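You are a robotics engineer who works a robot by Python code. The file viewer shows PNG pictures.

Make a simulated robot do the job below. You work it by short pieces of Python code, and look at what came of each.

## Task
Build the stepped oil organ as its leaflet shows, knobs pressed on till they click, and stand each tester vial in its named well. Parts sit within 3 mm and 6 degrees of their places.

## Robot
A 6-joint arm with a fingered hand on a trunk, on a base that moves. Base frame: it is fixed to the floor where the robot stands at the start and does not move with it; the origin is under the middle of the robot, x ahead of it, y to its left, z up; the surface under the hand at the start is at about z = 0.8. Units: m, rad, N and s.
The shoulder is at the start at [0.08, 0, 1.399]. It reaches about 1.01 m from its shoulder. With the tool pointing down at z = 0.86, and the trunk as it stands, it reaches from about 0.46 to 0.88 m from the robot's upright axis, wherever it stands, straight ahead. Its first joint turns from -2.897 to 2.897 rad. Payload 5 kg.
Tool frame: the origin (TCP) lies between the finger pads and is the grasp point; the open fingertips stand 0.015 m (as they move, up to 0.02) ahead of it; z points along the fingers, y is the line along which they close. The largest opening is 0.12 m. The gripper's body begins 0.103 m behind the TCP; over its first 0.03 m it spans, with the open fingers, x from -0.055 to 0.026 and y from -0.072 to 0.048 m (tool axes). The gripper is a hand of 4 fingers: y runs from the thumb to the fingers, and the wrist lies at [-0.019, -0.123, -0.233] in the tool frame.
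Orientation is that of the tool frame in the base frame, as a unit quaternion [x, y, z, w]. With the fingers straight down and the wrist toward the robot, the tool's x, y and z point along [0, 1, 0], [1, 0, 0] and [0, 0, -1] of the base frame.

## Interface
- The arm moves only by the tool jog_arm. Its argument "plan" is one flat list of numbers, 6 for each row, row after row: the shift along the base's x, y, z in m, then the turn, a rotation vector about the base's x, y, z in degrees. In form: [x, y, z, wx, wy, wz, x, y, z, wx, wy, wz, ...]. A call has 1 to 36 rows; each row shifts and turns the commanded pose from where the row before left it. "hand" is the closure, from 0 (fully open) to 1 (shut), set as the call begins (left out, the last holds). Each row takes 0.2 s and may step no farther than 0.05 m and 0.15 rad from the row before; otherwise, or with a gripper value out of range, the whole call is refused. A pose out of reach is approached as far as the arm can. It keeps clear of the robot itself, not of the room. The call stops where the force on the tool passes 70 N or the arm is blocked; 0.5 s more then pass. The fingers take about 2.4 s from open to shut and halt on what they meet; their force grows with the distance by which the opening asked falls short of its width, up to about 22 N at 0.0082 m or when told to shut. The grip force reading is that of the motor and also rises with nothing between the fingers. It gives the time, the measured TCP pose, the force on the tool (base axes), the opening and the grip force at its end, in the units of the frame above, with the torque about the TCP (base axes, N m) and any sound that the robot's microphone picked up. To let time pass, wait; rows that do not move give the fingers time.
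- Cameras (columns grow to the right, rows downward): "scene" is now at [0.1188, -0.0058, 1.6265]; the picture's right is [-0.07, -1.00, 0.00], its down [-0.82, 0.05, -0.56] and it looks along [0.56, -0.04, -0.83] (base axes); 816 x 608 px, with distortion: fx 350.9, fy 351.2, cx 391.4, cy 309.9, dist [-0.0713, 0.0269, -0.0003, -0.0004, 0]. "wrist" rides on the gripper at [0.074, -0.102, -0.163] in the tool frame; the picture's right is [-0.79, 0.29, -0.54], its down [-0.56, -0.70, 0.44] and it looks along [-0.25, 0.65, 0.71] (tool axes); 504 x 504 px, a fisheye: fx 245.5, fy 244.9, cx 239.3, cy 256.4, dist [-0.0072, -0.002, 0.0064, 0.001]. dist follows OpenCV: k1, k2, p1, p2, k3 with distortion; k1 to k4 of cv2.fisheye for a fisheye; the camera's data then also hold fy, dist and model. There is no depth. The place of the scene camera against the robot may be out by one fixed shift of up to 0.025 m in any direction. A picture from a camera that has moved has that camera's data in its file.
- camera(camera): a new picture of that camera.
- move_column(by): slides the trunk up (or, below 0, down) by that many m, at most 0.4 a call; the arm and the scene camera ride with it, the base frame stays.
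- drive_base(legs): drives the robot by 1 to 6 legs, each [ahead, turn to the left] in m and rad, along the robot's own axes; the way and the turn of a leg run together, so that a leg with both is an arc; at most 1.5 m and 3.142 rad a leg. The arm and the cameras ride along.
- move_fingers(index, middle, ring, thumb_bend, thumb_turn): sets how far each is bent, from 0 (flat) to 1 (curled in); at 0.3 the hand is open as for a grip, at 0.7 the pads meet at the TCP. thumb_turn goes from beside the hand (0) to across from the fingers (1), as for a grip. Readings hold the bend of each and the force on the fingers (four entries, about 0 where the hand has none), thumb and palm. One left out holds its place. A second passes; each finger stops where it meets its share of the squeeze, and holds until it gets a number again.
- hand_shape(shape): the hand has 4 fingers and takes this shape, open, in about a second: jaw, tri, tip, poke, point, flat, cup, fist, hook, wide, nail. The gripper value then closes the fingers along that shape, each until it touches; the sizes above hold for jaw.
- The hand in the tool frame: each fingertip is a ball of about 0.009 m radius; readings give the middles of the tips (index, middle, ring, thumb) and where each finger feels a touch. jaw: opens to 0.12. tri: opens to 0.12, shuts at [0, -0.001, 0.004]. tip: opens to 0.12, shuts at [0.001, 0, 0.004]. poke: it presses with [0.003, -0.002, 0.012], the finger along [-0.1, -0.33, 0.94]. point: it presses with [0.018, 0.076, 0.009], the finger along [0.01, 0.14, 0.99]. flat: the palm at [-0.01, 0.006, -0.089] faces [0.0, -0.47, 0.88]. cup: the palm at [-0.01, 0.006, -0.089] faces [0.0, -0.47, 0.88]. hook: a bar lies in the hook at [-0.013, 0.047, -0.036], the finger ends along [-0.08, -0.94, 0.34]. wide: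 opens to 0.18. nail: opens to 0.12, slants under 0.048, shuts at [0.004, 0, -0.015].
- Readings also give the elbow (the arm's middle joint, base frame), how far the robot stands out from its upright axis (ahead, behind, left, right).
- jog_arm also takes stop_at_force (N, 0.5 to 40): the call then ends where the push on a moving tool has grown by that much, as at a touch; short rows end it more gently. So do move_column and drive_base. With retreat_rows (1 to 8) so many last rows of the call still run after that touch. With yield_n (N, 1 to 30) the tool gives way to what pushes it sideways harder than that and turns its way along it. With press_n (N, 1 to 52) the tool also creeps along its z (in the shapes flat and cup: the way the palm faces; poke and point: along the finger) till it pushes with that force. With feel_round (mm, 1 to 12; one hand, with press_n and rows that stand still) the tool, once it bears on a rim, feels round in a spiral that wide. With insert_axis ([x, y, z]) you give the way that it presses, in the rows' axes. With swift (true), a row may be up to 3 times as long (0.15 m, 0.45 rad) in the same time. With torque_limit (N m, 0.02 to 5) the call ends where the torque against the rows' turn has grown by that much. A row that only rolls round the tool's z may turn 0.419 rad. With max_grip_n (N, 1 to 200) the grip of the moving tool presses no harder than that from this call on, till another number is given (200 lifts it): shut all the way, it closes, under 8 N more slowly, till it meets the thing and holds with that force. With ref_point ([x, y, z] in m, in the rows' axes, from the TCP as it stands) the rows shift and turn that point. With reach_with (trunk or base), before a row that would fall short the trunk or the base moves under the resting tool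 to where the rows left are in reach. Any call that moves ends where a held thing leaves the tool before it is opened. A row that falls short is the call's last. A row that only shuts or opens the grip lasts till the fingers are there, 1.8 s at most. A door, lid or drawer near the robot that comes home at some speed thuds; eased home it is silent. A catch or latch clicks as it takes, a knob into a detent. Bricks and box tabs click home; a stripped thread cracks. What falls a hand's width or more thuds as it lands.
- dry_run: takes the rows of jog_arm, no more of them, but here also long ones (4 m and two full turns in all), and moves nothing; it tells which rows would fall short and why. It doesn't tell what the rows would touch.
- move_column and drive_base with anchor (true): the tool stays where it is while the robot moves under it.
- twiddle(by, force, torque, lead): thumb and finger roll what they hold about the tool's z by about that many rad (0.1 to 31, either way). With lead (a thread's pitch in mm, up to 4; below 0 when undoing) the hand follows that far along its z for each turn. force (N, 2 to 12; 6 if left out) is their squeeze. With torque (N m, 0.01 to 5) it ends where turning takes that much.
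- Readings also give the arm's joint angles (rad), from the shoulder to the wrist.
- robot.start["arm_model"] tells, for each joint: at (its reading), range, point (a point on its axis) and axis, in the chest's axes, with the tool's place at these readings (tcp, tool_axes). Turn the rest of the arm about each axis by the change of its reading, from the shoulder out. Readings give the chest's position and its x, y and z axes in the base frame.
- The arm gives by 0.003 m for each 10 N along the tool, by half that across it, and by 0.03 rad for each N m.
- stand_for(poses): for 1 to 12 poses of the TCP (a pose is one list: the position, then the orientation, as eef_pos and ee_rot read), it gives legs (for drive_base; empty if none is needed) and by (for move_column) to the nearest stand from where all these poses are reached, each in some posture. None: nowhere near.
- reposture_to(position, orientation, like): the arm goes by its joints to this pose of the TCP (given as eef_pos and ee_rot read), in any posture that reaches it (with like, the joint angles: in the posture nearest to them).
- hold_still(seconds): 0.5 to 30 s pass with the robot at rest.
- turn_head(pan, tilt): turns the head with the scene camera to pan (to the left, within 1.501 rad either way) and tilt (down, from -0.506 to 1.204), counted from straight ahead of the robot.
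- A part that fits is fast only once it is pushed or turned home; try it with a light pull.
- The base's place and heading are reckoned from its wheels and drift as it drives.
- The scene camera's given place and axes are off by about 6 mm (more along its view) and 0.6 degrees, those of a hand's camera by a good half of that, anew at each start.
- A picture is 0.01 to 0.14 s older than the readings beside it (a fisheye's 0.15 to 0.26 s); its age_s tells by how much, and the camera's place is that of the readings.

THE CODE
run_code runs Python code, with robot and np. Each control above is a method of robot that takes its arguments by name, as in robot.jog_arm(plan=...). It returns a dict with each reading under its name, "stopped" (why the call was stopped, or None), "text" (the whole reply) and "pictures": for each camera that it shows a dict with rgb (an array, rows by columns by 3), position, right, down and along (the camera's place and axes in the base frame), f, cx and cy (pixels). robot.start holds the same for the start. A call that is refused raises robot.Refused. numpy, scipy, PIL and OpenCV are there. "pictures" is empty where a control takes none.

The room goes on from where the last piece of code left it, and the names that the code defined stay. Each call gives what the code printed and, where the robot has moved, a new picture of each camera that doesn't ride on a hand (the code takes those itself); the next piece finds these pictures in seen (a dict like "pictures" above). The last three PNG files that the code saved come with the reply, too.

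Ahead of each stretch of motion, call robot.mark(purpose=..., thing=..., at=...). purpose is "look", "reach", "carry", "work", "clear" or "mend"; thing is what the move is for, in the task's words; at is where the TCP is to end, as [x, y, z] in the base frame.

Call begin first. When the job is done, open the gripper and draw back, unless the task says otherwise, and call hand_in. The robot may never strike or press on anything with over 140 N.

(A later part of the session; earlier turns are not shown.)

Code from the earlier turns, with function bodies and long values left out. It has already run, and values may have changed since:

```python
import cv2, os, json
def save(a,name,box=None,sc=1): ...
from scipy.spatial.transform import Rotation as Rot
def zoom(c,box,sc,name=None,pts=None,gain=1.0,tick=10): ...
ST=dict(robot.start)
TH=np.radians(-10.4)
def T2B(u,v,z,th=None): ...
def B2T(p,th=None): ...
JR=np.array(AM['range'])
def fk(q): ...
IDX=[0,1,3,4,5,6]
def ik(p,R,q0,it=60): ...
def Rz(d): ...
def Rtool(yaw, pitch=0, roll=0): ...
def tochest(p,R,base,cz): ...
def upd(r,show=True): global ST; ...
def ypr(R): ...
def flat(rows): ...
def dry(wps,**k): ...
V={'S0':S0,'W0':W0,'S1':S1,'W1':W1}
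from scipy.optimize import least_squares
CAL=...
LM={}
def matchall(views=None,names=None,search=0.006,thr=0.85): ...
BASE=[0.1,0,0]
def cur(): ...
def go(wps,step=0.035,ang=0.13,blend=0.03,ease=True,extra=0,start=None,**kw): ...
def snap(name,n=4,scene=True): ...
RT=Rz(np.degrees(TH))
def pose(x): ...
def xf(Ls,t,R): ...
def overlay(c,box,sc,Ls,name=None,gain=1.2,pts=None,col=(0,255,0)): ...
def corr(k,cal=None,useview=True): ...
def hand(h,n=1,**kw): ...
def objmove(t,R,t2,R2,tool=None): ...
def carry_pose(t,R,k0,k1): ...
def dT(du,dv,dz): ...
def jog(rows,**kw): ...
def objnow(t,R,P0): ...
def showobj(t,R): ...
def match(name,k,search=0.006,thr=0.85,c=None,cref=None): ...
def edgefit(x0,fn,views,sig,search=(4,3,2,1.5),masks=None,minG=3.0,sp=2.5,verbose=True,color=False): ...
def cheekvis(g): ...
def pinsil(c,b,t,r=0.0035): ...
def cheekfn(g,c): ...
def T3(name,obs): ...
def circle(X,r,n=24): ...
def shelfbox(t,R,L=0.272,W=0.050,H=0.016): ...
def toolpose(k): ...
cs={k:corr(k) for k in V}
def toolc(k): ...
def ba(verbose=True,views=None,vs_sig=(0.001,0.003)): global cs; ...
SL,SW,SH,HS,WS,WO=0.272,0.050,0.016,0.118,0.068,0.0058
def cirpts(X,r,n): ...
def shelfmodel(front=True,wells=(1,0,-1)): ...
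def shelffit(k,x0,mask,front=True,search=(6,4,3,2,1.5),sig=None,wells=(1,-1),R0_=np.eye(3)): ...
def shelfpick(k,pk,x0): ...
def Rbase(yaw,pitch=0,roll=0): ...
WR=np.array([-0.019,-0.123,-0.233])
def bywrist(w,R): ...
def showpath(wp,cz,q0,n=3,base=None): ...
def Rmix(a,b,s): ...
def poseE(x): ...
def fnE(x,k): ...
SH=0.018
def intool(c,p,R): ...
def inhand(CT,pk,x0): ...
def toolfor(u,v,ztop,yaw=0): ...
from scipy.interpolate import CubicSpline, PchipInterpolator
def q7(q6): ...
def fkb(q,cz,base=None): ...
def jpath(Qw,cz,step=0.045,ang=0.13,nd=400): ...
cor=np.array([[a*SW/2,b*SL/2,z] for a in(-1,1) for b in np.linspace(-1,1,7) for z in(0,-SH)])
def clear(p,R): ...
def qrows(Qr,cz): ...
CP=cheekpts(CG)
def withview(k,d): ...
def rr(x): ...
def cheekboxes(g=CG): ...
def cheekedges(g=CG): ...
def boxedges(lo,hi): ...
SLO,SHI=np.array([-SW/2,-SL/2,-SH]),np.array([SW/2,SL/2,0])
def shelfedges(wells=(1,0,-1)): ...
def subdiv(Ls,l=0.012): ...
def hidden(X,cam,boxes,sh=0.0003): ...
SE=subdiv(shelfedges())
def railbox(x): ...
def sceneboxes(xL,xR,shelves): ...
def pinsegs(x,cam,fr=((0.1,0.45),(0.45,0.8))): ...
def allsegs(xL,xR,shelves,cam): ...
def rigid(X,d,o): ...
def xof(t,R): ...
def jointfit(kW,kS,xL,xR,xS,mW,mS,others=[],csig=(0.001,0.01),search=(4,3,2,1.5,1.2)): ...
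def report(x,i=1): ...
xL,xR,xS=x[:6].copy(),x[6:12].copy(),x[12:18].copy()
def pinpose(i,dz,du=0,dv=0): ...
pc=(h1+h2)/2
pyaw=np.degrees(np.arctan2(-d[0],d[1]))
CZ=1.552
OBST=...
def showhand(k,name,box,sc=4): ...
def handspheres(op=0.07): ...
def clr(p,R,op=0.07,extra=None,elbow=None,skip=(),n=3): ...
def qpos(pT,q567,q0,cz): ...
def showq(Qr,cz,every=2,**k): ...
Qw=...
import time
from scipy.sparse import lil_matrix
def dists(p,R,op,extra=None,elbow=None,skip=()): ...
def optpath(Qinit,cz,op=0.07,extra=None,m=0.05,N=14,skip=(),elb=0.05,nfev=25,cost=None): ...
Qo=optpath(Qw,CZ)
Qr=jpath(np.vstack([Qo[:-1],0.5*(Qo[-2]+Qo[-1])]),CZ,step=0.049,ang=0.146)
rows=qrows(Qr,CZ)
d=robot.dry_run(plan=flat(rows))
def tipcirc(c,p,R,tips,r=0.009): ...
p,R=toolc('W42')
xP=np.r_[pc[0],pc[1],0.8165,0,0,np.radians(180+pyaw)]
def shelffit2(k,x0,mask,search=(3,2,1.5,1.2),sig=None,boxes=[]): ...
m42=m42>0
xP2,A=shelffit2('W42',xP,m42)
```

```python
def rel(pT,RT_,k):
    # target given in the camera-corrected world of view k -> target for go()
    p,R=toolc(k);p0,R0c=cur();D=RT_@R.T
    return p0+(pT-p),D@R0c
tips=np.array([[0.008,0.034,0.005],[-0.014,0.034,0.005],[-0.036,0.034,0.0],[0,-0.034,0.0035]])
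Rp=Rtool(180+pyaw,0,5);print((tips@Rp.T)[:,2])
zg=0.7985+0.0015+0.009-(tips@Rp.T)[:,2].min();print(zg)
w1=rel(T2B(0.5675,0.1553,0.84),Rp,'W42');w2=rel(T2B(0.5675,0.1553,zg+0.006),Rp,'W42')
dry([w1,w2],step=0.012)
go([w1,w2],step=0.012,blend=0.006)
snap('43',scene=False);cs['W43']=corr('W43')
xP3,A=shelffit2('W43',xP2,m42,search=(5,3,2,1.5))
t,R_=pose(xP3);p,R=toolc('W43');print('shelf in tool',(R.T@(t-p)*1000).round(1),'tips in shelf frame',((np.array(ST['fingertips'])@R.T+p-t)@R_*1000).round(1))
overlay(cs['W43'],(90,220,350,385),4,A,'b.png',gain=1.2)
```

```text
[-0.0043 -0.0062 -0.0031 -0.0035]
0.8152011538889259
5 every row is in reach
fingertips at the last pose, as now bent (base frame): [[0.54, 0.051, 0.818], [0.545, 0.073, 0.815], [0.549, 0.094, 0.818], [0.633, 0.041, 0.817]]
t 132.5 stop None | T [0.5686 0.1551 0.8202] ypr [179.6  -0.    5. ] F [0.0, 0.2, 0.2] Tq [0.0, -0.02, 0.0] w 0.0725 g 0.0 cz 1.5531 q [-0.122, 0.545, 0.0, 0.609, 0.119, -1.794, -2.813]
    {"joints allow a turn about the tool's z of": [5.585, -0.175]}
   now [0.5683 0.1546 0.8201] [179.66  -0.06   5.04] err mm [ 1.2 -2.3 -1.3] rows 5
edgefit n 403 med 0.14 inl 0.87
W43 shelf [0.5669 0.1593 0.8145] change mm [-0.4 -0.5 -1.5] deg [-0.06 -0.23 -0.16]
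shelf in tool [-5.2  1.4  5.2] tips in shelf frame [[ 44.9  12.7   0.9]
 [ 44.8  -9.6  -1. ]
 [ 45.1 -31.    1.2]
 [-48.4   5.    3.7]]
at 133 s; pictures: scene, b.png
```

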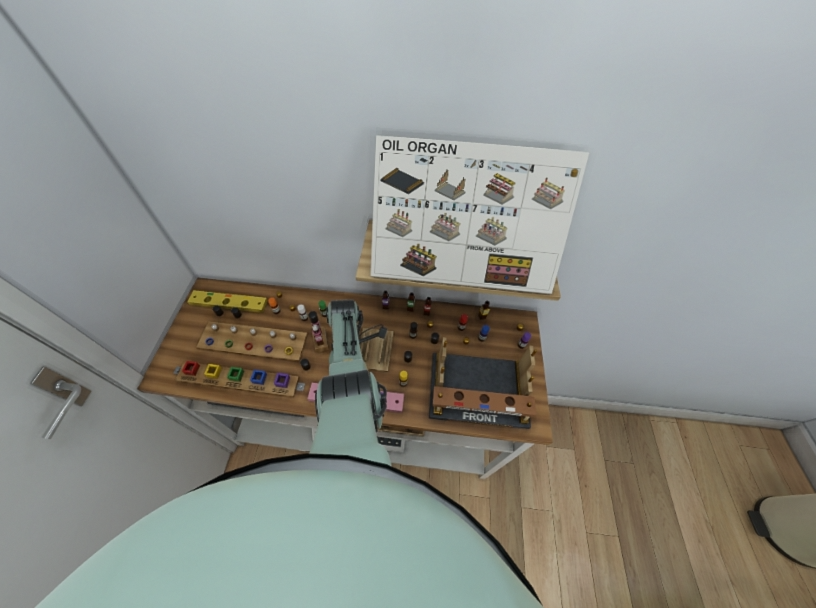

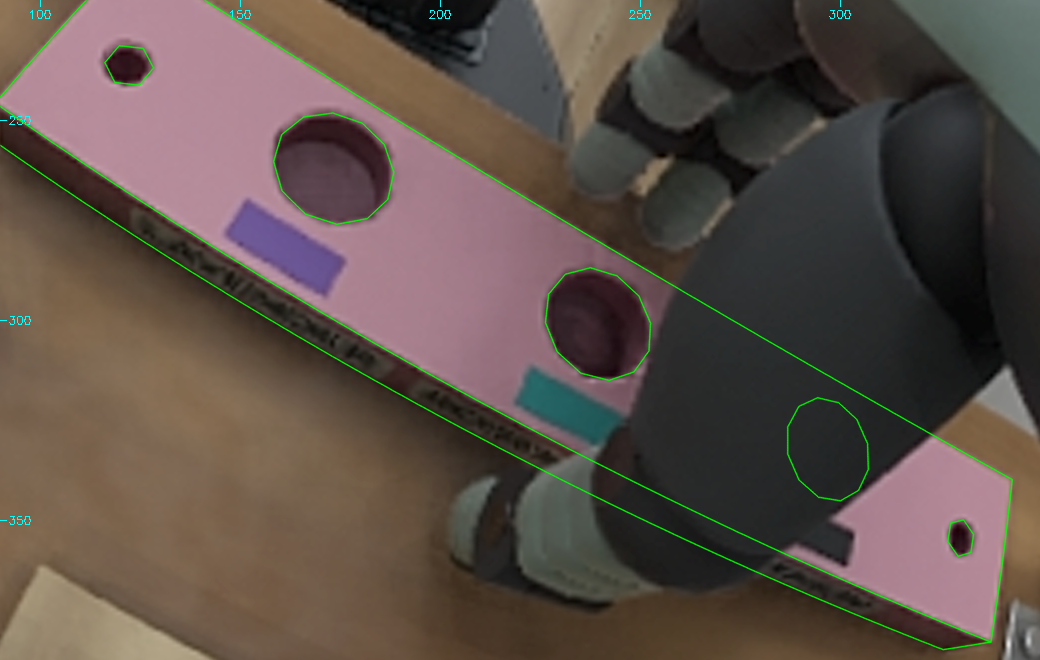

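```python
jog([[-0.0007,0,-0.003,0,0.6,0],[-0.0006,0,-0.002,0,0.6,0]]+[[0,0,-0.0012,0,0,0]]*4+[[0,0,0.0012,0,0,0]],stop_at_force=2.5,retreat_rows=1)
hand(1.0,n=7,max_grip_n=16)
snap('44',scene=False);cs['W44']=corr('W44')
xP4,A=shelffit2('W44',xP3,m42,search=(5,3,2,1.5))
t,R_=pose(xP4);p,R=toolc('W44');print('shelf in tool',(R.T@(t-p)*1000).round(1),'tips in shelf frame',((np.array(ST['fingertips'])@R.T+p-t)@R_*1000).round(1))
overlay(cs['W44'],(80,200,360,385),3.5 if 0 else 4,A,'b.png',gain=1.2)
```

```text
t 134.6 stop None | T [0.5679 0.1549 0.8163] ypr [179.7  -1.3   5.2] F [0.0, -0.7, 0.8] Tq [0.0, -0.02, 0.01] w 0.0735 g 0.0 cz 1.5531 q [-0.12, 0.593, 0.0, 0.496, 0.122, -1.752, -2.822]
    {"joints allow a turn about the tool's z of": [5.585, -0.175], 'a touch in row 4; it went on from row 7': ''}
   now [0.5669 0.1547 0.8166] [179.81  -1.27   5.19] moved [-1.4  0.1 -3.6] F_T [ 0.1 -0.7  0.8] ff [0.0, 0.0, 0.1, 0.0, 0.0, 0.1]
t 137.5 stop None | T [0.5678 0.1549 0.8161] ypr [179.7  -1.3   5.3] F [0.0, 1.1, -0.7] Tq [-0.02, 0.03, 0.04] w 0.0441 g 15.9 cz 1.5531 q [-0.122, 0.593, 0.0, 0.494, 0.12, -1.751, -2.822]
    {'mean force': [-0.1, 0.07, 0.23], 'touch': [[0.0086, 0.0226, 0.0034], [-0.0152, 0.0232, 0.004], [-0.0352, 0.0233, 0.0], [0.0012, -0.0267, 0.0032]], "joints allow a turn about the tool's z of": [5.585, -0.175]}
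   now [0.5668 0.1548 0.8164] [179.83  -1.28   5.25] ff [8.6, 4.4, 1.8, 0.0, 14.8, 0.0] tips [[0.0082, 0.0289, 0.0052], [-0.0154, 0.0296, 0.0041], [-0.0348, 0.0305, 0.0003], [0.0016, -0.0339, 0.0038]] bend [0.56, 0.56, 0.57, 0.55, 1.0]
edgefit n 406 med 0.25 inl 0.81
W44 shelf [0.5672 0.159  0.816 ] change mm [ 0.3 -0.3  1.5] deg [-0.03 -0.21 -0.82]
shelf in tool [-4.3 -0.4  0. ] tips in shelf frame [[ 29.   13.5  -3.8]
 [ 30.2 -10.1  -5. ]
 [ 31.5 -29.7  -3.2]
 [-33.6   5.6  -3.3]]
at 138 s; pictures: scene, b.png
```

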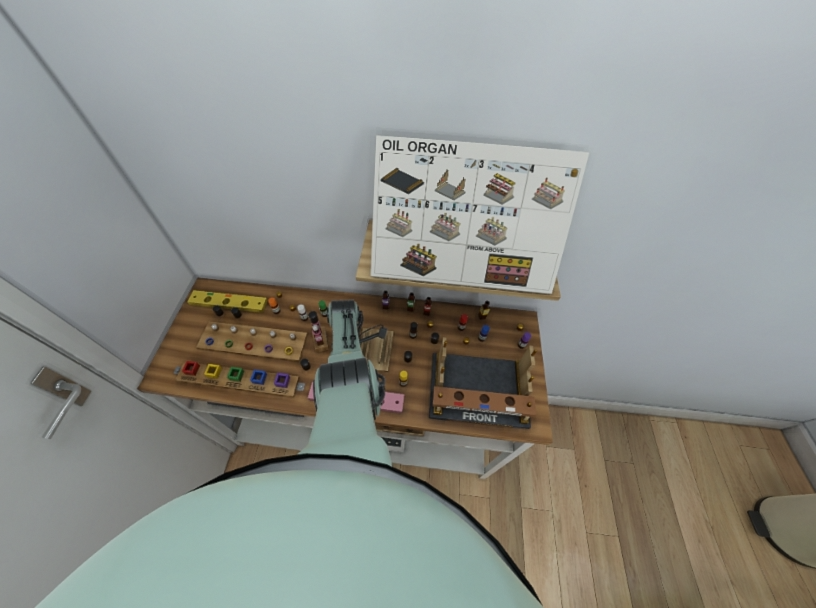

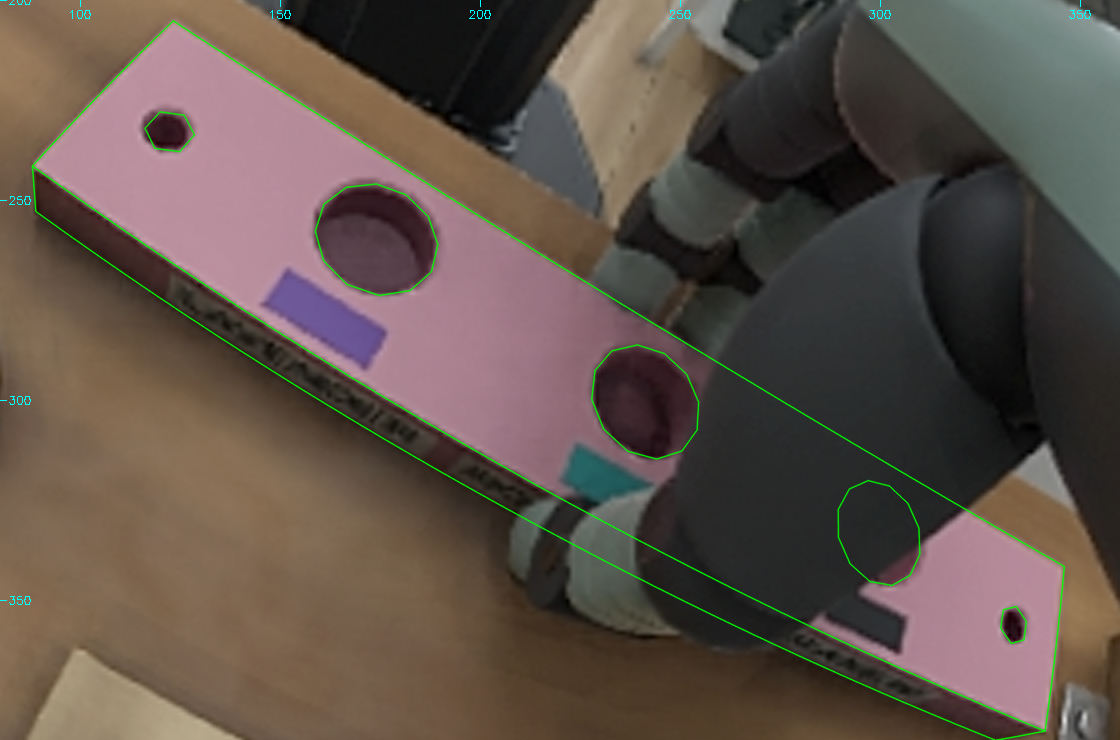

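```python
for n in LM:
    if n.startswith('pk_'): LM[n]['auto']=False
t,R_=pose(xP4);p,R=toolc('W44');tS=R.T@(t-p);RS=R.T@R_
TCORR=np.array([0,-0.0016,0.0025])
shpts=(tS+TCORR)+cor@RS.T
def toolfor(u,v,ztop,yaw=0):
    R=RT@Rz(yaw)@RS.T;return T2B(u,v,ztop)-R@(tS+TCORR),R
print(ypr(toolfor(0.635,-0.191,0.95)[1]))
q0=np.array(ST['joint angles']);p0,R0_,_=fkb(q0,CZ);print('fk offset',B2T(p0-np.array(ST['eef_pos'])))
ql,e=ik(*tochest(p0+[0,0,0.034],R0_,BASE,CZ),q0);print(ql[IDX].round(2),e)
qs0=[0.5,0,0,1.5,0,-1.0,0]
for a in [(0.635,-0.191,0.914),(0.635,-0.191,0.95),(0.62,-0.191,0.975)]:
    qe,e=ik(*tochest(*toolfor(*a),BASE,CZ),qs0);print(qe[IDX].round(2),e,fk(qe)[2][3].round(2))
OBST['low']=([0.505,-0.39,0],[0.95,0.82,0.825]);OBST['org3']=([0.663,-0.335,0],[0.74,-0.05,0.964])
Qi=[ql[IDX]]
for a in [(0.55,0.15,0.90,150),(0.53,0.10,0.95,100),(0.54,-0.02,0.985,50),(0.58,-0.13,0.985,15)]:
    q,e=ik(*tochest(*toolfor(*a),BASE,CZ),q7(Qi[-1]));Qi.append(q[IDX]);print(q[IDX].round(2),round(e,4),fk(q)[2][3].round(2))
qe,e=ik(*tochest(*toolfor(0.618,-0.191,0.972),BASE,CZ),q7(Qi[-1]));Qi.append(qe[IDX])
Qo=optpath(Qi,CZ,op=0.05,extra=shpts,m=0.04,cost=lambda p,R:4*np.linalg.norm((R@RS)[:2,2]))
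Qr=jpath(Qo,CZ,step=0.04,ang=0.12);print(len(Qr));showq(Qr,CZ,op=0.05,extra=shpts)
```

```text
[ 1.1382 -0.2111  5.6808]
fk offset [-0.0015 -0.0006  0.0004]
[-0.12  0.5   0.78  0.13 -1.94 -2.8 ] 0.0
[ 0.85  0.12  1.55  0.49 -1.22 -0.72] 0.0 [ 0.14 -0.06 -0.4 ]
[ 0.85  0.12  1.65  0.48 -1.32 -0.67] 0.0 [ 0.14 -0.07 -0.4 ]
[ 0.87  0.1   1.75  0.48 -1.4  -0.65] 0.0 [ 0.13 -0.06 -0.4 ]
[-0.    0.33  1.22  0.38 -2.01 -2.32] 0.0349 [ 0.25  0.   -0.37]
[ 0.29  0.09  1.69  0.65 -2.   -1.63] 0.0 [ 0.15 -0.02 -0.4 ]
[ 0.68 -0.03  1.93  0.68 -1.8  -1.16] 0.0 [ 0.1  -0.02 -0.41]
[ 0.85  0.01  1.89  0.57 -1.55 -0.82] 0.0 [ 0.11 -0.03 -0.41]
opt 5.4s 0.428
29
[-0.12  0.5   0.78  0.13 -1.94 -2.8 ] [0.566 0.154 0.85 ] low 0.003(35) wshelf 0.022(16) vyel 0.025(34) elb [0.31 0.03 1.21]
[-0.17  0.45  0.92  0.25 -1.96 -2.56] [0.555 0.193 0.863] low 0.017(37) wshelf 0.037(16) table 0.042(37) elb [0.29 0.03 1.2 ]
[-0.16  0.39  1.07  0.38 -1.96 -2.3 ] [0.546 0.216 0.879] low 0.032(45) wshelf 0.039(16) table 0.057(45) elb [0.27 0.03 1.19]
[-0.11  0.32  1.22  0.49 -1.96 -2.08] [0.537 0.217 0.894] wshelf 0.041(16) low 0.048(43) pinkb 0.065(23) elb [0.24 0.02 1.18]
[-0.03  0.24  1.37  0.57 -1.96 -1.89] [0.532 0.2   0.91 ] vteal 0.045(23) pinkb 0.052(23) wshelf 0.055(16) elb [0.21 0.   1.17]
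[ 0.08  0.17  1.52  0.62 -1.96 -1.73] [0.53  0.169 0.93 ] vteal 0.050(23) pinkb 0.066(37) wshelf 0.077(16) elb [ 0.19 -0.01  1.16]
[ 0.21  0.1   1.67  0.66 -1.96 -1.59] [0.527 0.133 0.951] vteal 0.079(37) vyel 0.098(27) pinkb 0.101(37) elb [ 0.16 -0.02  1.15]
[ 0.34  0.04  1.81  0.69 -1.96 -1.45] [0.523 0.094 0.974] vyel 0.089(25) org3 0.112(23) org2 0.116(23) elb [ 0.13 -0.02  1.15]
[ 0.47 -0.01  1.93  0.7  -1.95 -1.31] [0.52  0.058 0.996] org3 0.048(23) org2 0.068(23) org1 0.107(25) elb [ 0.11 -0.02  1.14]
[ 0.59 -0.04  2.01  0.7  -1.91 -1.19] [0.522 0.023 1.013] org3 0.038(37) org2 0.068(23) org1 0.108(25) elb [ 0.1  -0.01  1.14]
[ 0.69 -0.05  2.05  0.68 -1.85 -1.08] [ 0.528 -0.014  1.02 ] org3 0.040(37) org2 0.076(39) org1 0.116(27) elb [ 0.09 -0.01  1.14]
[ 0.77 -0.05  2.04  0.65 -1.77 -0.96] [ 0.541 -0.055  1.019] org3 0.042(37) org2 0.074(39) org1 0.114(43) elb [ 0.09 -0.01  1.14]
[ 0.83 -0.02  1.98  0.59 -1.65 -0.85] [ 0.562 -0.1    1.009] org3 0.039(37) org2 0.064(39) org1 0.104(45) elb [ 0.1  -0.02  1.14]
[ 0.86  0.05  1.85  0.52 -1.49 -0.72] [ 0.598 -0.155  0.988] org3 0.025(2) org2 0.043(37) org1 0.083(23) elb [ 0.12 -0.04  1.15]
[ 0.87  0.1   1.75  0.48 -1.39 -0.65] [ 0.62  -0.187  0.975] org3 0.001(1) org2 0.030(49) org1 0.070(35) elb [ 0.13 -0.06  1.15]
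[ 0.87  0.1   1.75  0.48 -1.39 -0.65] [ 0.62  -0.187  0.975] org3 0.001(1) org2 0.030(49) org1 0.070(35) elb [ 0.13 -0.06  1.15]
at 138 s; pictures: none, as the robot has not moved
```

```python
robot.mark(purpose='carry',thing='pink shelf',at=[round(float(a),3) for a in toolfor(0.635,-0.191,0.914)[0]])
jog([[0,0,0.005],[0,0,0.009],[0,0,0.011],[0,0,0.009]])
snap('45',scene=False);cs['W45']=corr('W45')
def refit(k,mask,search=(4,3,2,1.5)):
    global tS,RS
    p,R=toolc(k);x_,A=shelffit2(k,xof(p+R@tS,R@RS),mask,search=search)
    t,R_=pose(x_);t2=R.T@(t-p);R2=R.T@R_
    print('in hand',(t2*1000).round(1),'shift',((t2-tS)*1000).round(1),'turn',Rot.from_matrix(R2@RS.T).as_rotvec(degrees=True).round(2));tS,RS=t2,R2
    return x_,A
x_,A=refit('W45',m42);overlay(cs['W45'],(80,200,360,385),4,A,'b.png',gain=1.2)
```

```text
t 138.9 stop None | T [0.5659 0.1543 0.8517] ypr [179.7  -1.3   5.3] F [0.1, -0.1, -0.9] Tq [0.02, 0.04, -0.01] w 0.044 g 15.9 cz 1.5531 q [-0.122, 0.494, 0.0, 0.792, 0.129, -1.95, -2.794]
    {'touch': [[0.008, 0.0235, 0.0056], [-0.0151, 0.0233, 0.0039], [-0.0348, 0.0229, 0.0001], [0.0016, -0.0261, 0.0036]], "joints allow a turn about the tool's z of": [5.585, -0.175]}
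   now [0.5663 0.1557 0.8517] [179.76  -1.35   5.24] moved [-0.5  0.9 35.3] F_T [ 0.1 -0.1 -0.9] ff [8.5, 4.3, 1.8, 0.1, 14.4, 0.0]
edgefit n 407 med 0.14 inl 0.88
W45 shelf [0.5667 0.16   0.8513] change mm [ 0. -0.  0.] deg [ 0.67 -0.11 -0.17]
in hand [-4.3 -0.4  0. ] shift [ 0. -0. -0.] turn [ 0.09 -0.67  0.16]
at 139 s; pictures: scene, b.png
```

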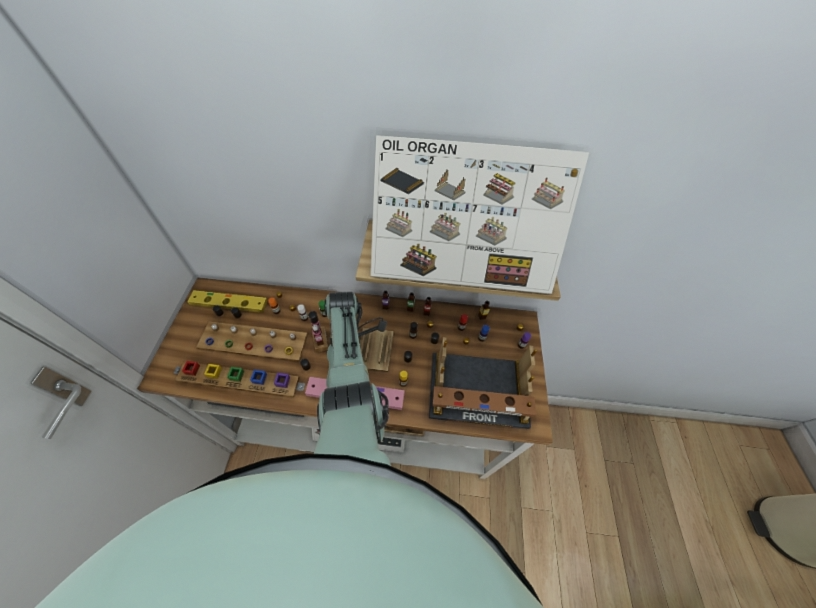

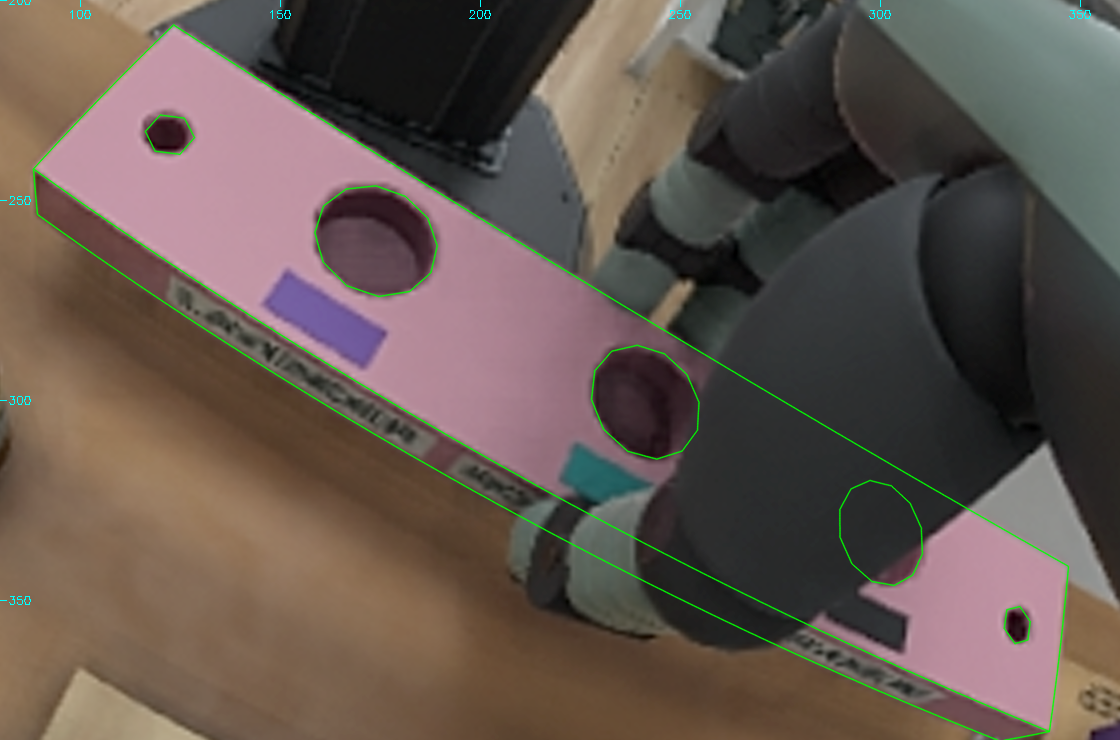

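```python
Qo[0]=np.array(ST['joint angles'])[IDX]
Qr=jpath(Qo,CZ,step=0.04,ang=0.12);rows=qrows(Qr,CZ)
d=robot.dry_run(plan=flat(rows));print(len(rows),d['text'])
if 'every row is in reach' in d['text']:
    upd(robot.jog_arm(plan=flat(rows)));print(ST['finger forces'])
snap('46');save(V['W46']['rgb'],'w.png',sc=2)
```

```text
28 every row is in reach
fingertips at the last pose, as now bent (base frame): [[0.608, -0.291, 0.97], [0.604, -0.314, 0.969], [0.601, -0.334, 0.971], [0.544, -0.288, 0.971]]
t 144.9 stop None | T [ 0.6219 -0.187   0.9735] ypr [1.1 0.  5.4] F [0.3, -0.5, -0.9] Tq [-0.02, 0.01, 0.0] w 0.0434 g 15.7 cz 1.5531 q [0.869, 0.098, 0.0, 1.744, 0.473, -1.386, -0.653]
    {'touch': [[0.0081, 0.0242, 0.0055], [-0.0144, 0.023, 0.0051], [-0.0353, 0.0231, 0.0], [0.001, -0.027, 0.0051]], "joints allow a turn about the tool's z of": [2.269, -1.396]}
[8.8, 4.3, 1.6, 0.0, 14.5, 0.1]
at 145 s; pictures: scene, w.png
```

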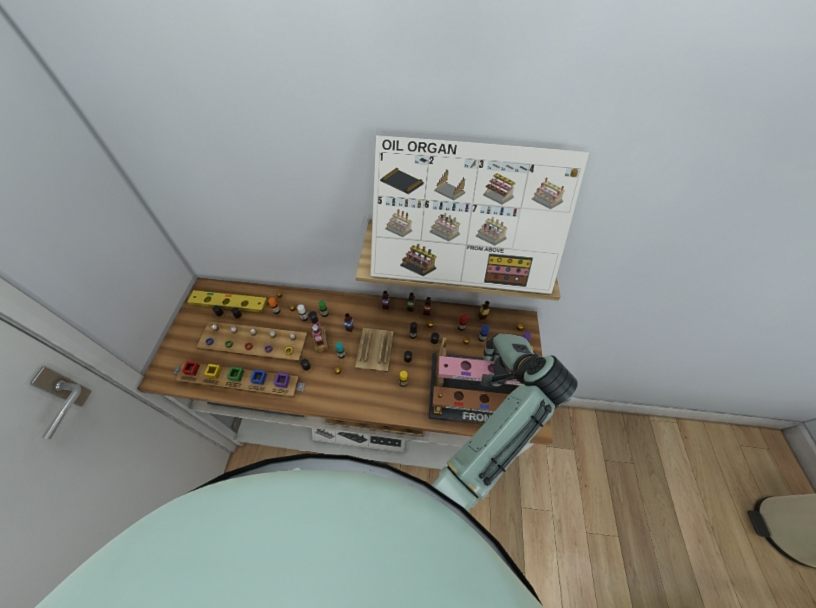

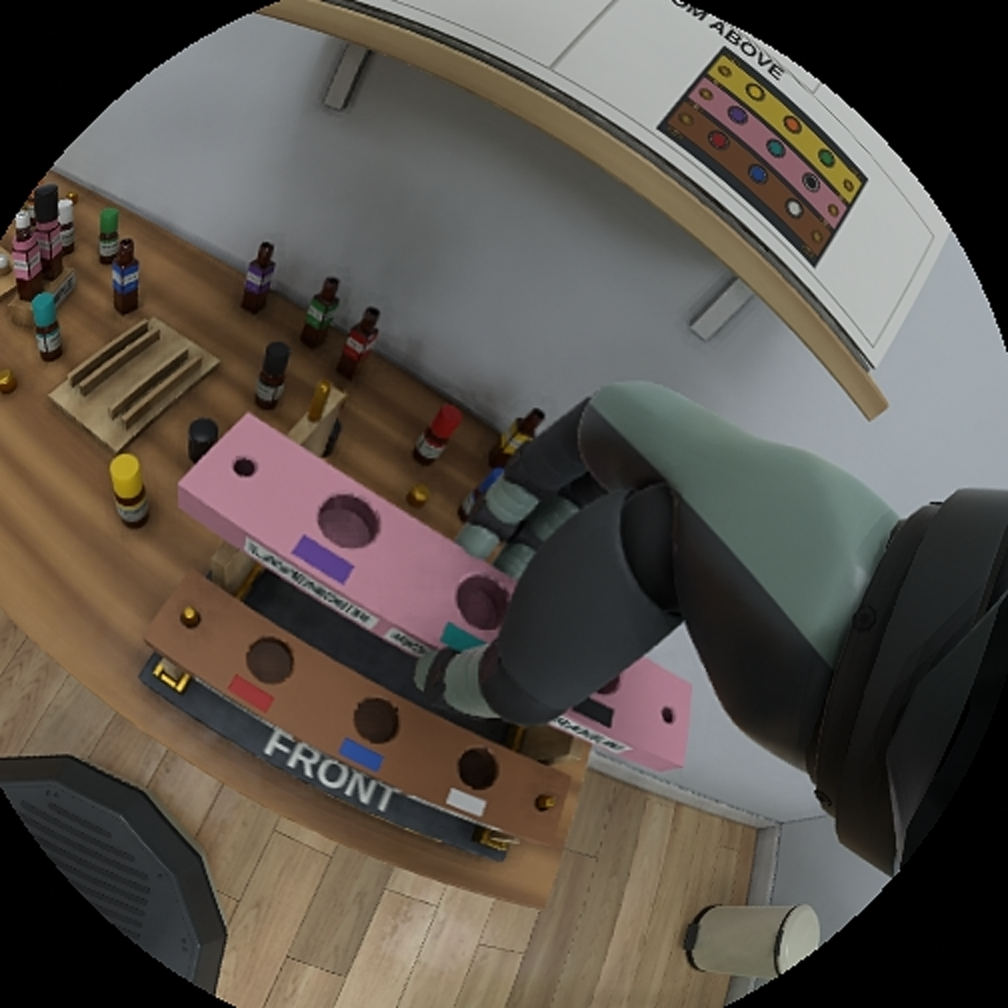

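```python
matchall(['S46','W46']);ba()
def multifit(keys,X0,sigs,masks,free=(),search=(4,3,2,1.5,1.2),boxes=None):
    # X0: list of 6-vectors: L, R, shelves...; free: views whose camera pose floats
    views={k:cs[k] for k in keys};n=len(X0);vis={}
    def parts(x,k):
        xs=x[:6*n].reshape(n,6);sh=[xs[i] for i in range(2,n) if k in SHV.get(i,keys)];return xs[0],xs[1],sh
    x0=np.r_[np.ravel(X0),np.zeros(6*len(free))]
    for k,c in views.items():
        a,b,sh=parts(x0,k);B=sceneboxes(a,b,sh);A=allsegs(a,b,sh,c['position']);vis[k]=~(hidden(A[:,0],c['position'],B)|hidden(A[:,1],c['position'],B))
    def fn(x,k):
        a,b,sh=parts(x,k);A=allsegs(a,b,sh,views[k]['position'])[vis[k]]
        if k in free: i=6*n+6*free.index(k);A=rigid(A,x[i:i+6],views[k]['position'])
        return A
    sg=np.r_[np.ravel([[a]*3+[b]*3 for a,b in sigs]),([0.002]*3+[0.004]*3)*len(free)]
    x=edgefit(x0,fn,views,sg,search=search,masks=masks,sp=2.0)
    for i,xx in enumerate(x.reshape(-1,6)): print(i,xx[:3].round(4),np.degrees(xx[3:]).round(2))
    return x,fn
p,R=toolc('W46');xS=xof(p+R@tS,R@RS)
xB=np.r_[0.576,-0.1915,0.8736,0,0,0]
mS41=np.zeros((608,816),bool);mS41[395:520,430:525]=True
mH=np.zeros((504,504),np.uint8);cv2.fillPoly(mH,[np.array([(226,270),(250,235),(288,198),(310,186),(504,200),(504,450),(405,410),(340,315),(270,366),(230,360),(205,345),(206,324),(245,318),(252,292)])],1);mH=mH>0
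SHV={3:['W46']}
x,fn=multifit(['S41','S42','W46'],[xL,xR,xB,xS],[(0.001,0.01)]*2+[(0.003,0.02),(0.004,0.03)],{'S41':mS41,'W46':mH},free=('W46',))
overlay(cs['W46'],(60,180,360,440),4,fn(x,'W46'),'a.png',gain=1.3);overlay(cs['S41'],(425,295,595,425),6,fn(x,'S41'),'b.png')
def report2(x,iS,i):
    xs=x.reshape(-1,6);t,R=pose(xs[iS])
    for nm,xx,h in(('L',xs[0],1),('R',xs[1],-1)):
        tt,RR=pose(xx);pt=B2T(tt+RR@CP['p%dt'%i]);ho=B2T(t+R@np.array([0,h*HS,-SH]));print(nm,'pin top',pt.round(4),'hole',ho.round(4),'pin-hole mm',((pt-ho)*1000).round(1))
report2(x,2,1);report2(x,3,2)
```

```text
W [ 3.1  0.7 -6.  -7.6 -1.8 -2.  -1.5  1.  -1.4 -0.  -0.1] sd [0.4 0.5 0.6 1.6 1.7 1.3 1.3 0.4 1.2 1.  0.7]
S [22.  -5.2  4.4 -5.  -4.2 -1.   2.6 -0.1  0.2  2.3 -0.5]
{0: array([-1.8, -0.1, -1.4]), 1: array([0., 0., 0.])}
{'S29': (35, 0.07), 'S36': (35, 0.07), 'S37': (36, 0.07), 'S38': (36, 0.06), 'S41': (36, 0.05), 'W42': (5, 0.26), 'S42': (33, 0.08), 'S46': (29, 0.09)}
edgefit n 1618 med 0.19 inl 0.85
0 [ 0.6332 -0.0736  0.8182] [-0.33  0.68  0.17]
1 [ 0.6352 -0.3105  0.8182] [-0.17  0.18 -0.5 ]
2 [ 0.5751 -0.1913  0.8756] [ 0.38 -2.47  0.07]
3 [ 0.6209 -0.1925  0.9692] [-0.38  0.72  0.05]
4 [ 0.0008 -0.0002  0.0042] [ 0.03 -0.   -0.19]
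L pin top [ 0.5755 -0.0734  0.8832] hole [ 0.5757 -0.0732  0.8584] pin-hole mm [-0.2 -0.3 24.9]
R pin top [ 0.5769 -0.3098  0.8827] hole [ 0.576  -0.3092  0.8568] pin-hole mm [ 0.9 -0.6 25.9]
L pin top [ 0.6348 -0.073   0.9225] hole [ 0.6205 -0.0746  0.9504] pin-hole mm [ 14.2   1.6 -27.9]
R pin top [ 0.6359 -0.3102  0.9225] hole [ 0.6208 -0.3106  0.952 ] pin-hole mm [ 15.1   0.4 -29.5]
at 145 s; pictures: a.png, b.png
```

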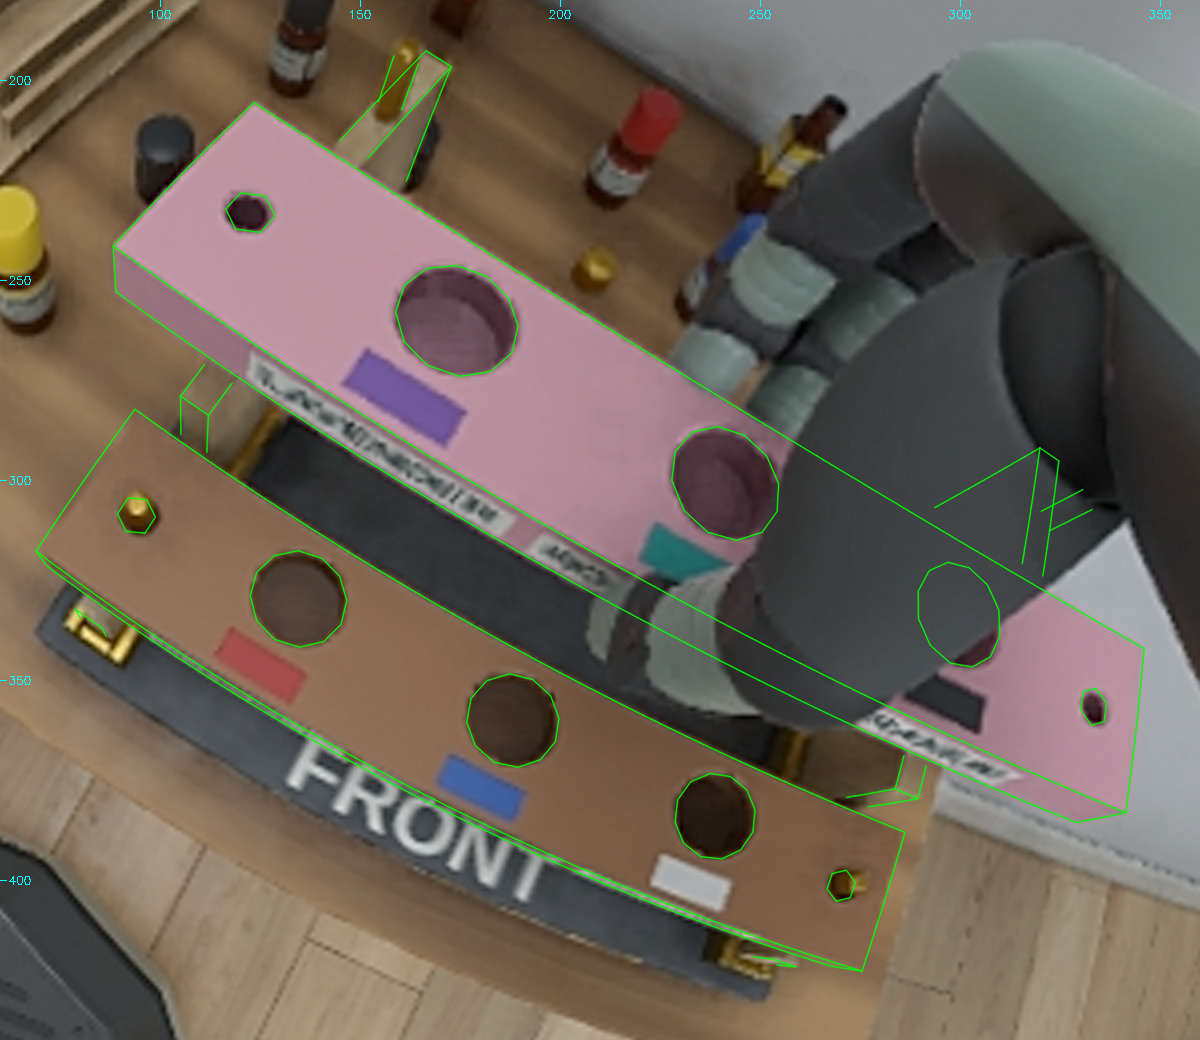

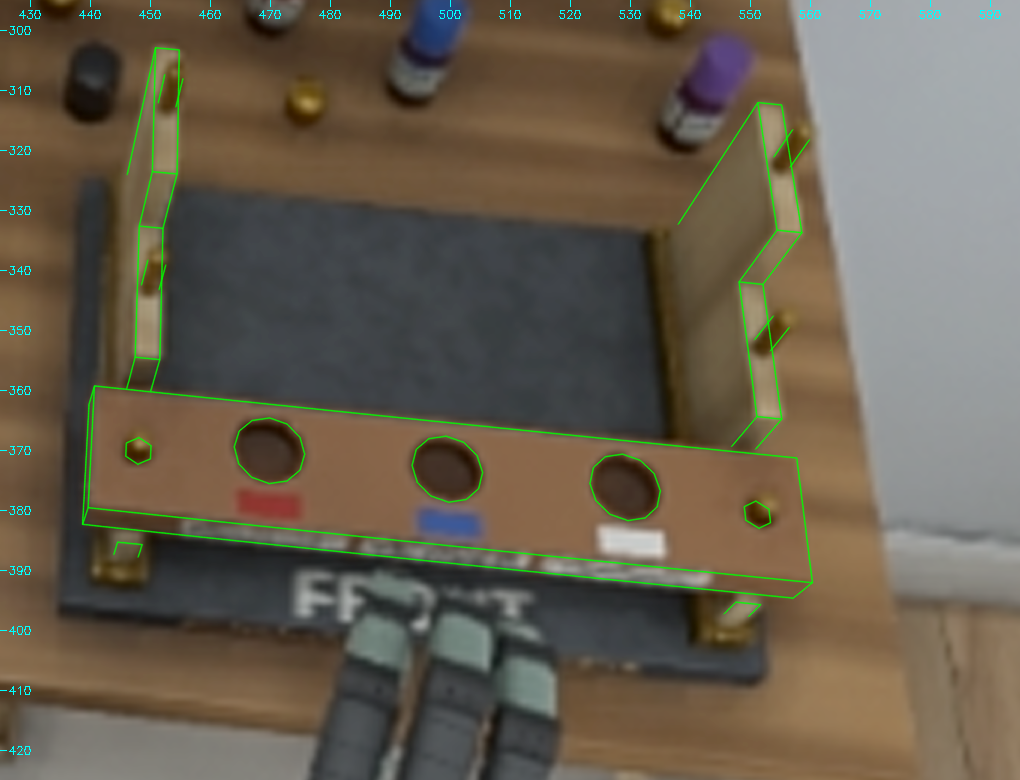

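```python
def multifit(keys,X0,sigs,masks,free=(),search=(4,3,2,1.5,1.2),boxes=None,csig=(0.002,0.004)):
    views={k:cs[k] for k in keys};n=len(X0);vis={}
    def parts(x,k):
        xs=x[:6*n].reshape(n,6);sh=[xs[i] for i in range(2,n) if k in SHV.get(i,keys)];return xs[0],xs[1],sh
    x0=np.r_[np.ravel(X0),np.zeros(6*len(free))]
    for k,c in views.items():
        a,b,sh=parts(x0,k);B=sceneboxes(a,b,sh);A=allsegs(a,b,sh,c['position']);vis[k]=~(hidden(A[:,0],c['position'],B)|hidden(A[:,1],c['position'],B))
    def fn(x,k):
        a,b,sh=parts(x,k);A=allsegs(a,b,sh,views[k]['position'])[vis[k]]
        if k in free: i=6*n+6*free.index(k);A=rigid(A,x[i:i+6],views[k]['position'])
        return A
    sg=np.r_[np.ravel([s if len(s)==6 else [s[0]]*3+[s[1]]*3 for s in sigs]),([csig[0]]*3+[csig[1]]*3)*len(free)]
    x=edgefit(x0,fn,views,sg,search=search,masks=masks,sp=2.0)
    for i,xx in enumerate(x.reshape(-1,6)): print(i,xx[:3].round(4),np.degrees(xx[3:]).round(2))
    return x,fn
xs=x.reshape(-1,6);xB=np.r_[0.576,-0.1913,0.8735,0,0,0.002]
xL0=np.r_[0.6340,-0.0738,0.8185,-0.006,0,0];xR0=np.r_[0.6352,-0.3104,0.8185,-0.002,0,-0.008]
sC=[0.001,0.001,0.0001,0.01,0.0003,0.01];sB=[0.002,0.002,0.0001,0.0003,0.0003,0.02]
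x,fn=multifit(['S41','S42','W46'],[xL0,xR0,xB,xS],[sC,sC,sB,(0.004,0.03)],{'S41':mS41,'W46':mH},free=('W46',))
report2(x,2,1);report2(x,3,2);overlay(cs['W46'],(60,180,360,440),4,fn(x,'W46'),'a.png',gain=1.3)
```

```text
edgefit n 1620 med 0.19 inl 0.88
0 [ 0.6343 -0.0733  0.8185] [-0.12  0.    0.12]
1 [ 0.6354 -0.3104  0.8185] [-0.2   0.   -0.53]
2 [ 0.5762 -0.1917  0.8735] [-0.   -0.   -0.08]
3 [ 0.6212 -0.1925  0.9691] [-0.35  0.73  0.02]
4 [ 0.0004 -0.0001  0.0044] [-0.01 -0.01 -0.16]
L pin top [ 0.5758 -0.0733  0.8828] hole [ 0.5763 -0.0737  0.8555] pin-hole mm [-0.5  0.4 27.2]
R pin top [ 0.5769 -0.3096  0.8828] hole [ 0.576  -0.3097  0.8556] pin-hole mm [ 0.9  0.1 27.2]
L pin top [ 0.6346 -0.0731  0.9228] hole [ 0.6209 -0.0746  0.9503] pin-hole mm [ 13.7   1.5 -27.6]
R pin top [ 0.6357 -0.31    0.9228] hole [ 0.621  -0.3106  0.9518] pin-hole mm [ 14.7   0.6 -29. ]
at 145 s; pictures: a.png
```

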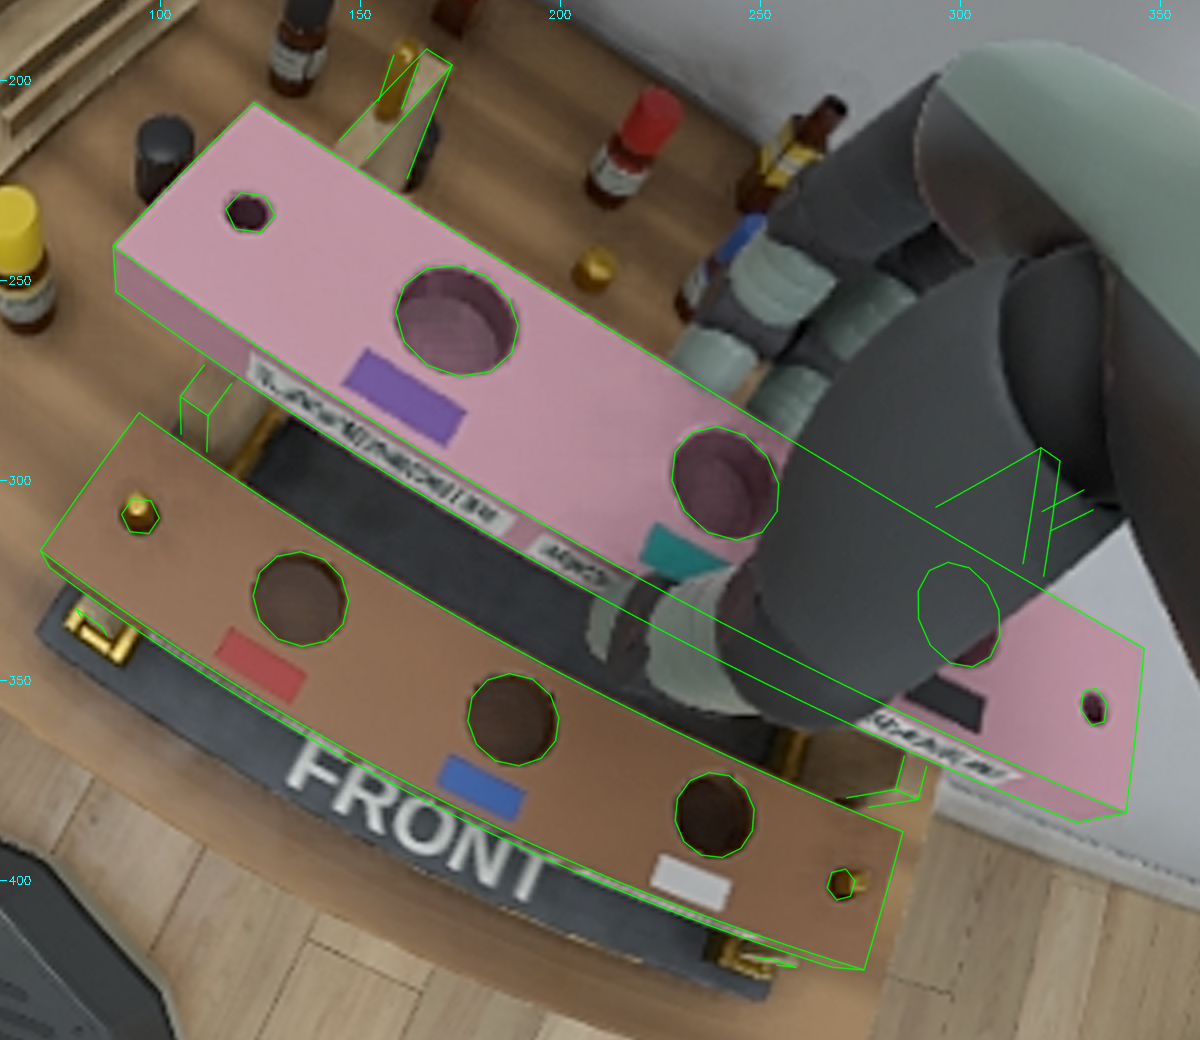

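```python
xs=x.reshape(-1,6);xL,xR,xB,xS=[xs[i].copy() for i in range(4)]
t,R=pose(xS);P0=cur()
w1=objmove(t,R,*pinpose(2,0.016,-0.001),tool=P0);w2=objmove(t,R,*pinpose(2,0.005,0),tool=P0)
go([w1,w2],step=0.009,blend=0.005,extra=1)
snap('47');matchall(['S47']);ba(False)
xS=xof(*objnow(t,R,P0));p,R=toolc('W47');xS=xof(p+R@tS-[0,0,0.003],R@RS)
mS=np.zeros((608,816),np.uint8);cv2.fillPoly(mS,[np.array([(478,325),(590,325),(590,420),(480,520),(425,490),(490,410),(478,380)])],1);mS=mS>0
SHV={3:['W47','S47']}
x,fn=multifit(['S41','S47','W47'],[xL,xR,xB,xS],[sC,sC,(0.002,0.002,0.001,0.005,0.005,0.02),(0.004,0.03)],{'S41':mS41,'W47':mH,'S47':mS},free=('W47',),csig=(0.003,0.004))
report2(x,2,1);report2(x,3,2);overlay(cs['W47'],(60,180,360,440),4,fn(x,'W47'),'a.png',gain=1.3);overlay(cs['S47'],(420,325,560,435),7,fn(x,'S47'),'b.png')
zoom(V['W41'],(70,215,170,315),9,'c.png',gain=1.8)
```

```text
t 146.5 stop None | T [ 0.635  -0.1851  0.9498] ypr [ 1.6 -1.   5.5] F [-0.1, -0.3, -1.7] Tq [0.02, -0.01, 0.0] w 0.0429 g 16.3 cz 1.5531 q [0.852, 0.108, 0.0, 1.655, 0.489, -1.304, -0.684]
    {'touch': [[0.0084, 0.0245, 0.0048], [-0.0137, 0.0234, 0.0048], [-0.0353, 0.0228, -0.0002], [0.0007, -0.0268, 0.0051]], "joints allow a turn about the tool's z of": [2.443, -2.443]}
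   now [ 0.635  -0.1855  0.9503] [ 1.58 -0.76  5.53] err mm [-0.9  2.  -0.5] rows 6
edgefit n 1596 med 0.19 inl 0.85
0 [ 0.6341 -0.073   0.8185] [0.02 0.   0.35]
1 [ 0.6353 -0.3104  0.8185] [-0.09  0.   -0.55]
2 [ 0.575  -0.1913  0.8753] [ 0.14 -2.69 -0.02]
3 [ 0.6344 -0.1916  0.947 ] [ 0.05 -0.45  0.53]
4 [0.0018 0.0009 0.0035] [ 0.19  0.42 -0.05]
L pin top [ 0.5756 -0.0734  0.8828] hole [ 0.5759 -0.0732  0.8576] pin-hole mm [-0.3 -0.2 25.1]
R pin top [ 0.5768 -0.3097  0.8828] hole [ 0.5758 -0.3092  0.8571] pin-hole mm [ 1.  -0.5 25.7]
L pin top [ 0.6344 -0.0731  0.9228] hole [ 0.6334 -0.0736  0.9291] pin-hole mm [ 1.   0.5 -6.4]
R pin top [ 0.6356 -0.3102  0.9228] hole [ 0.6356 -0.3095  0.9289] pin-hole mm [ 0.  -0.7 -6.2]
at 147 s; pictures: scene, a.png, b.png, c.png
```

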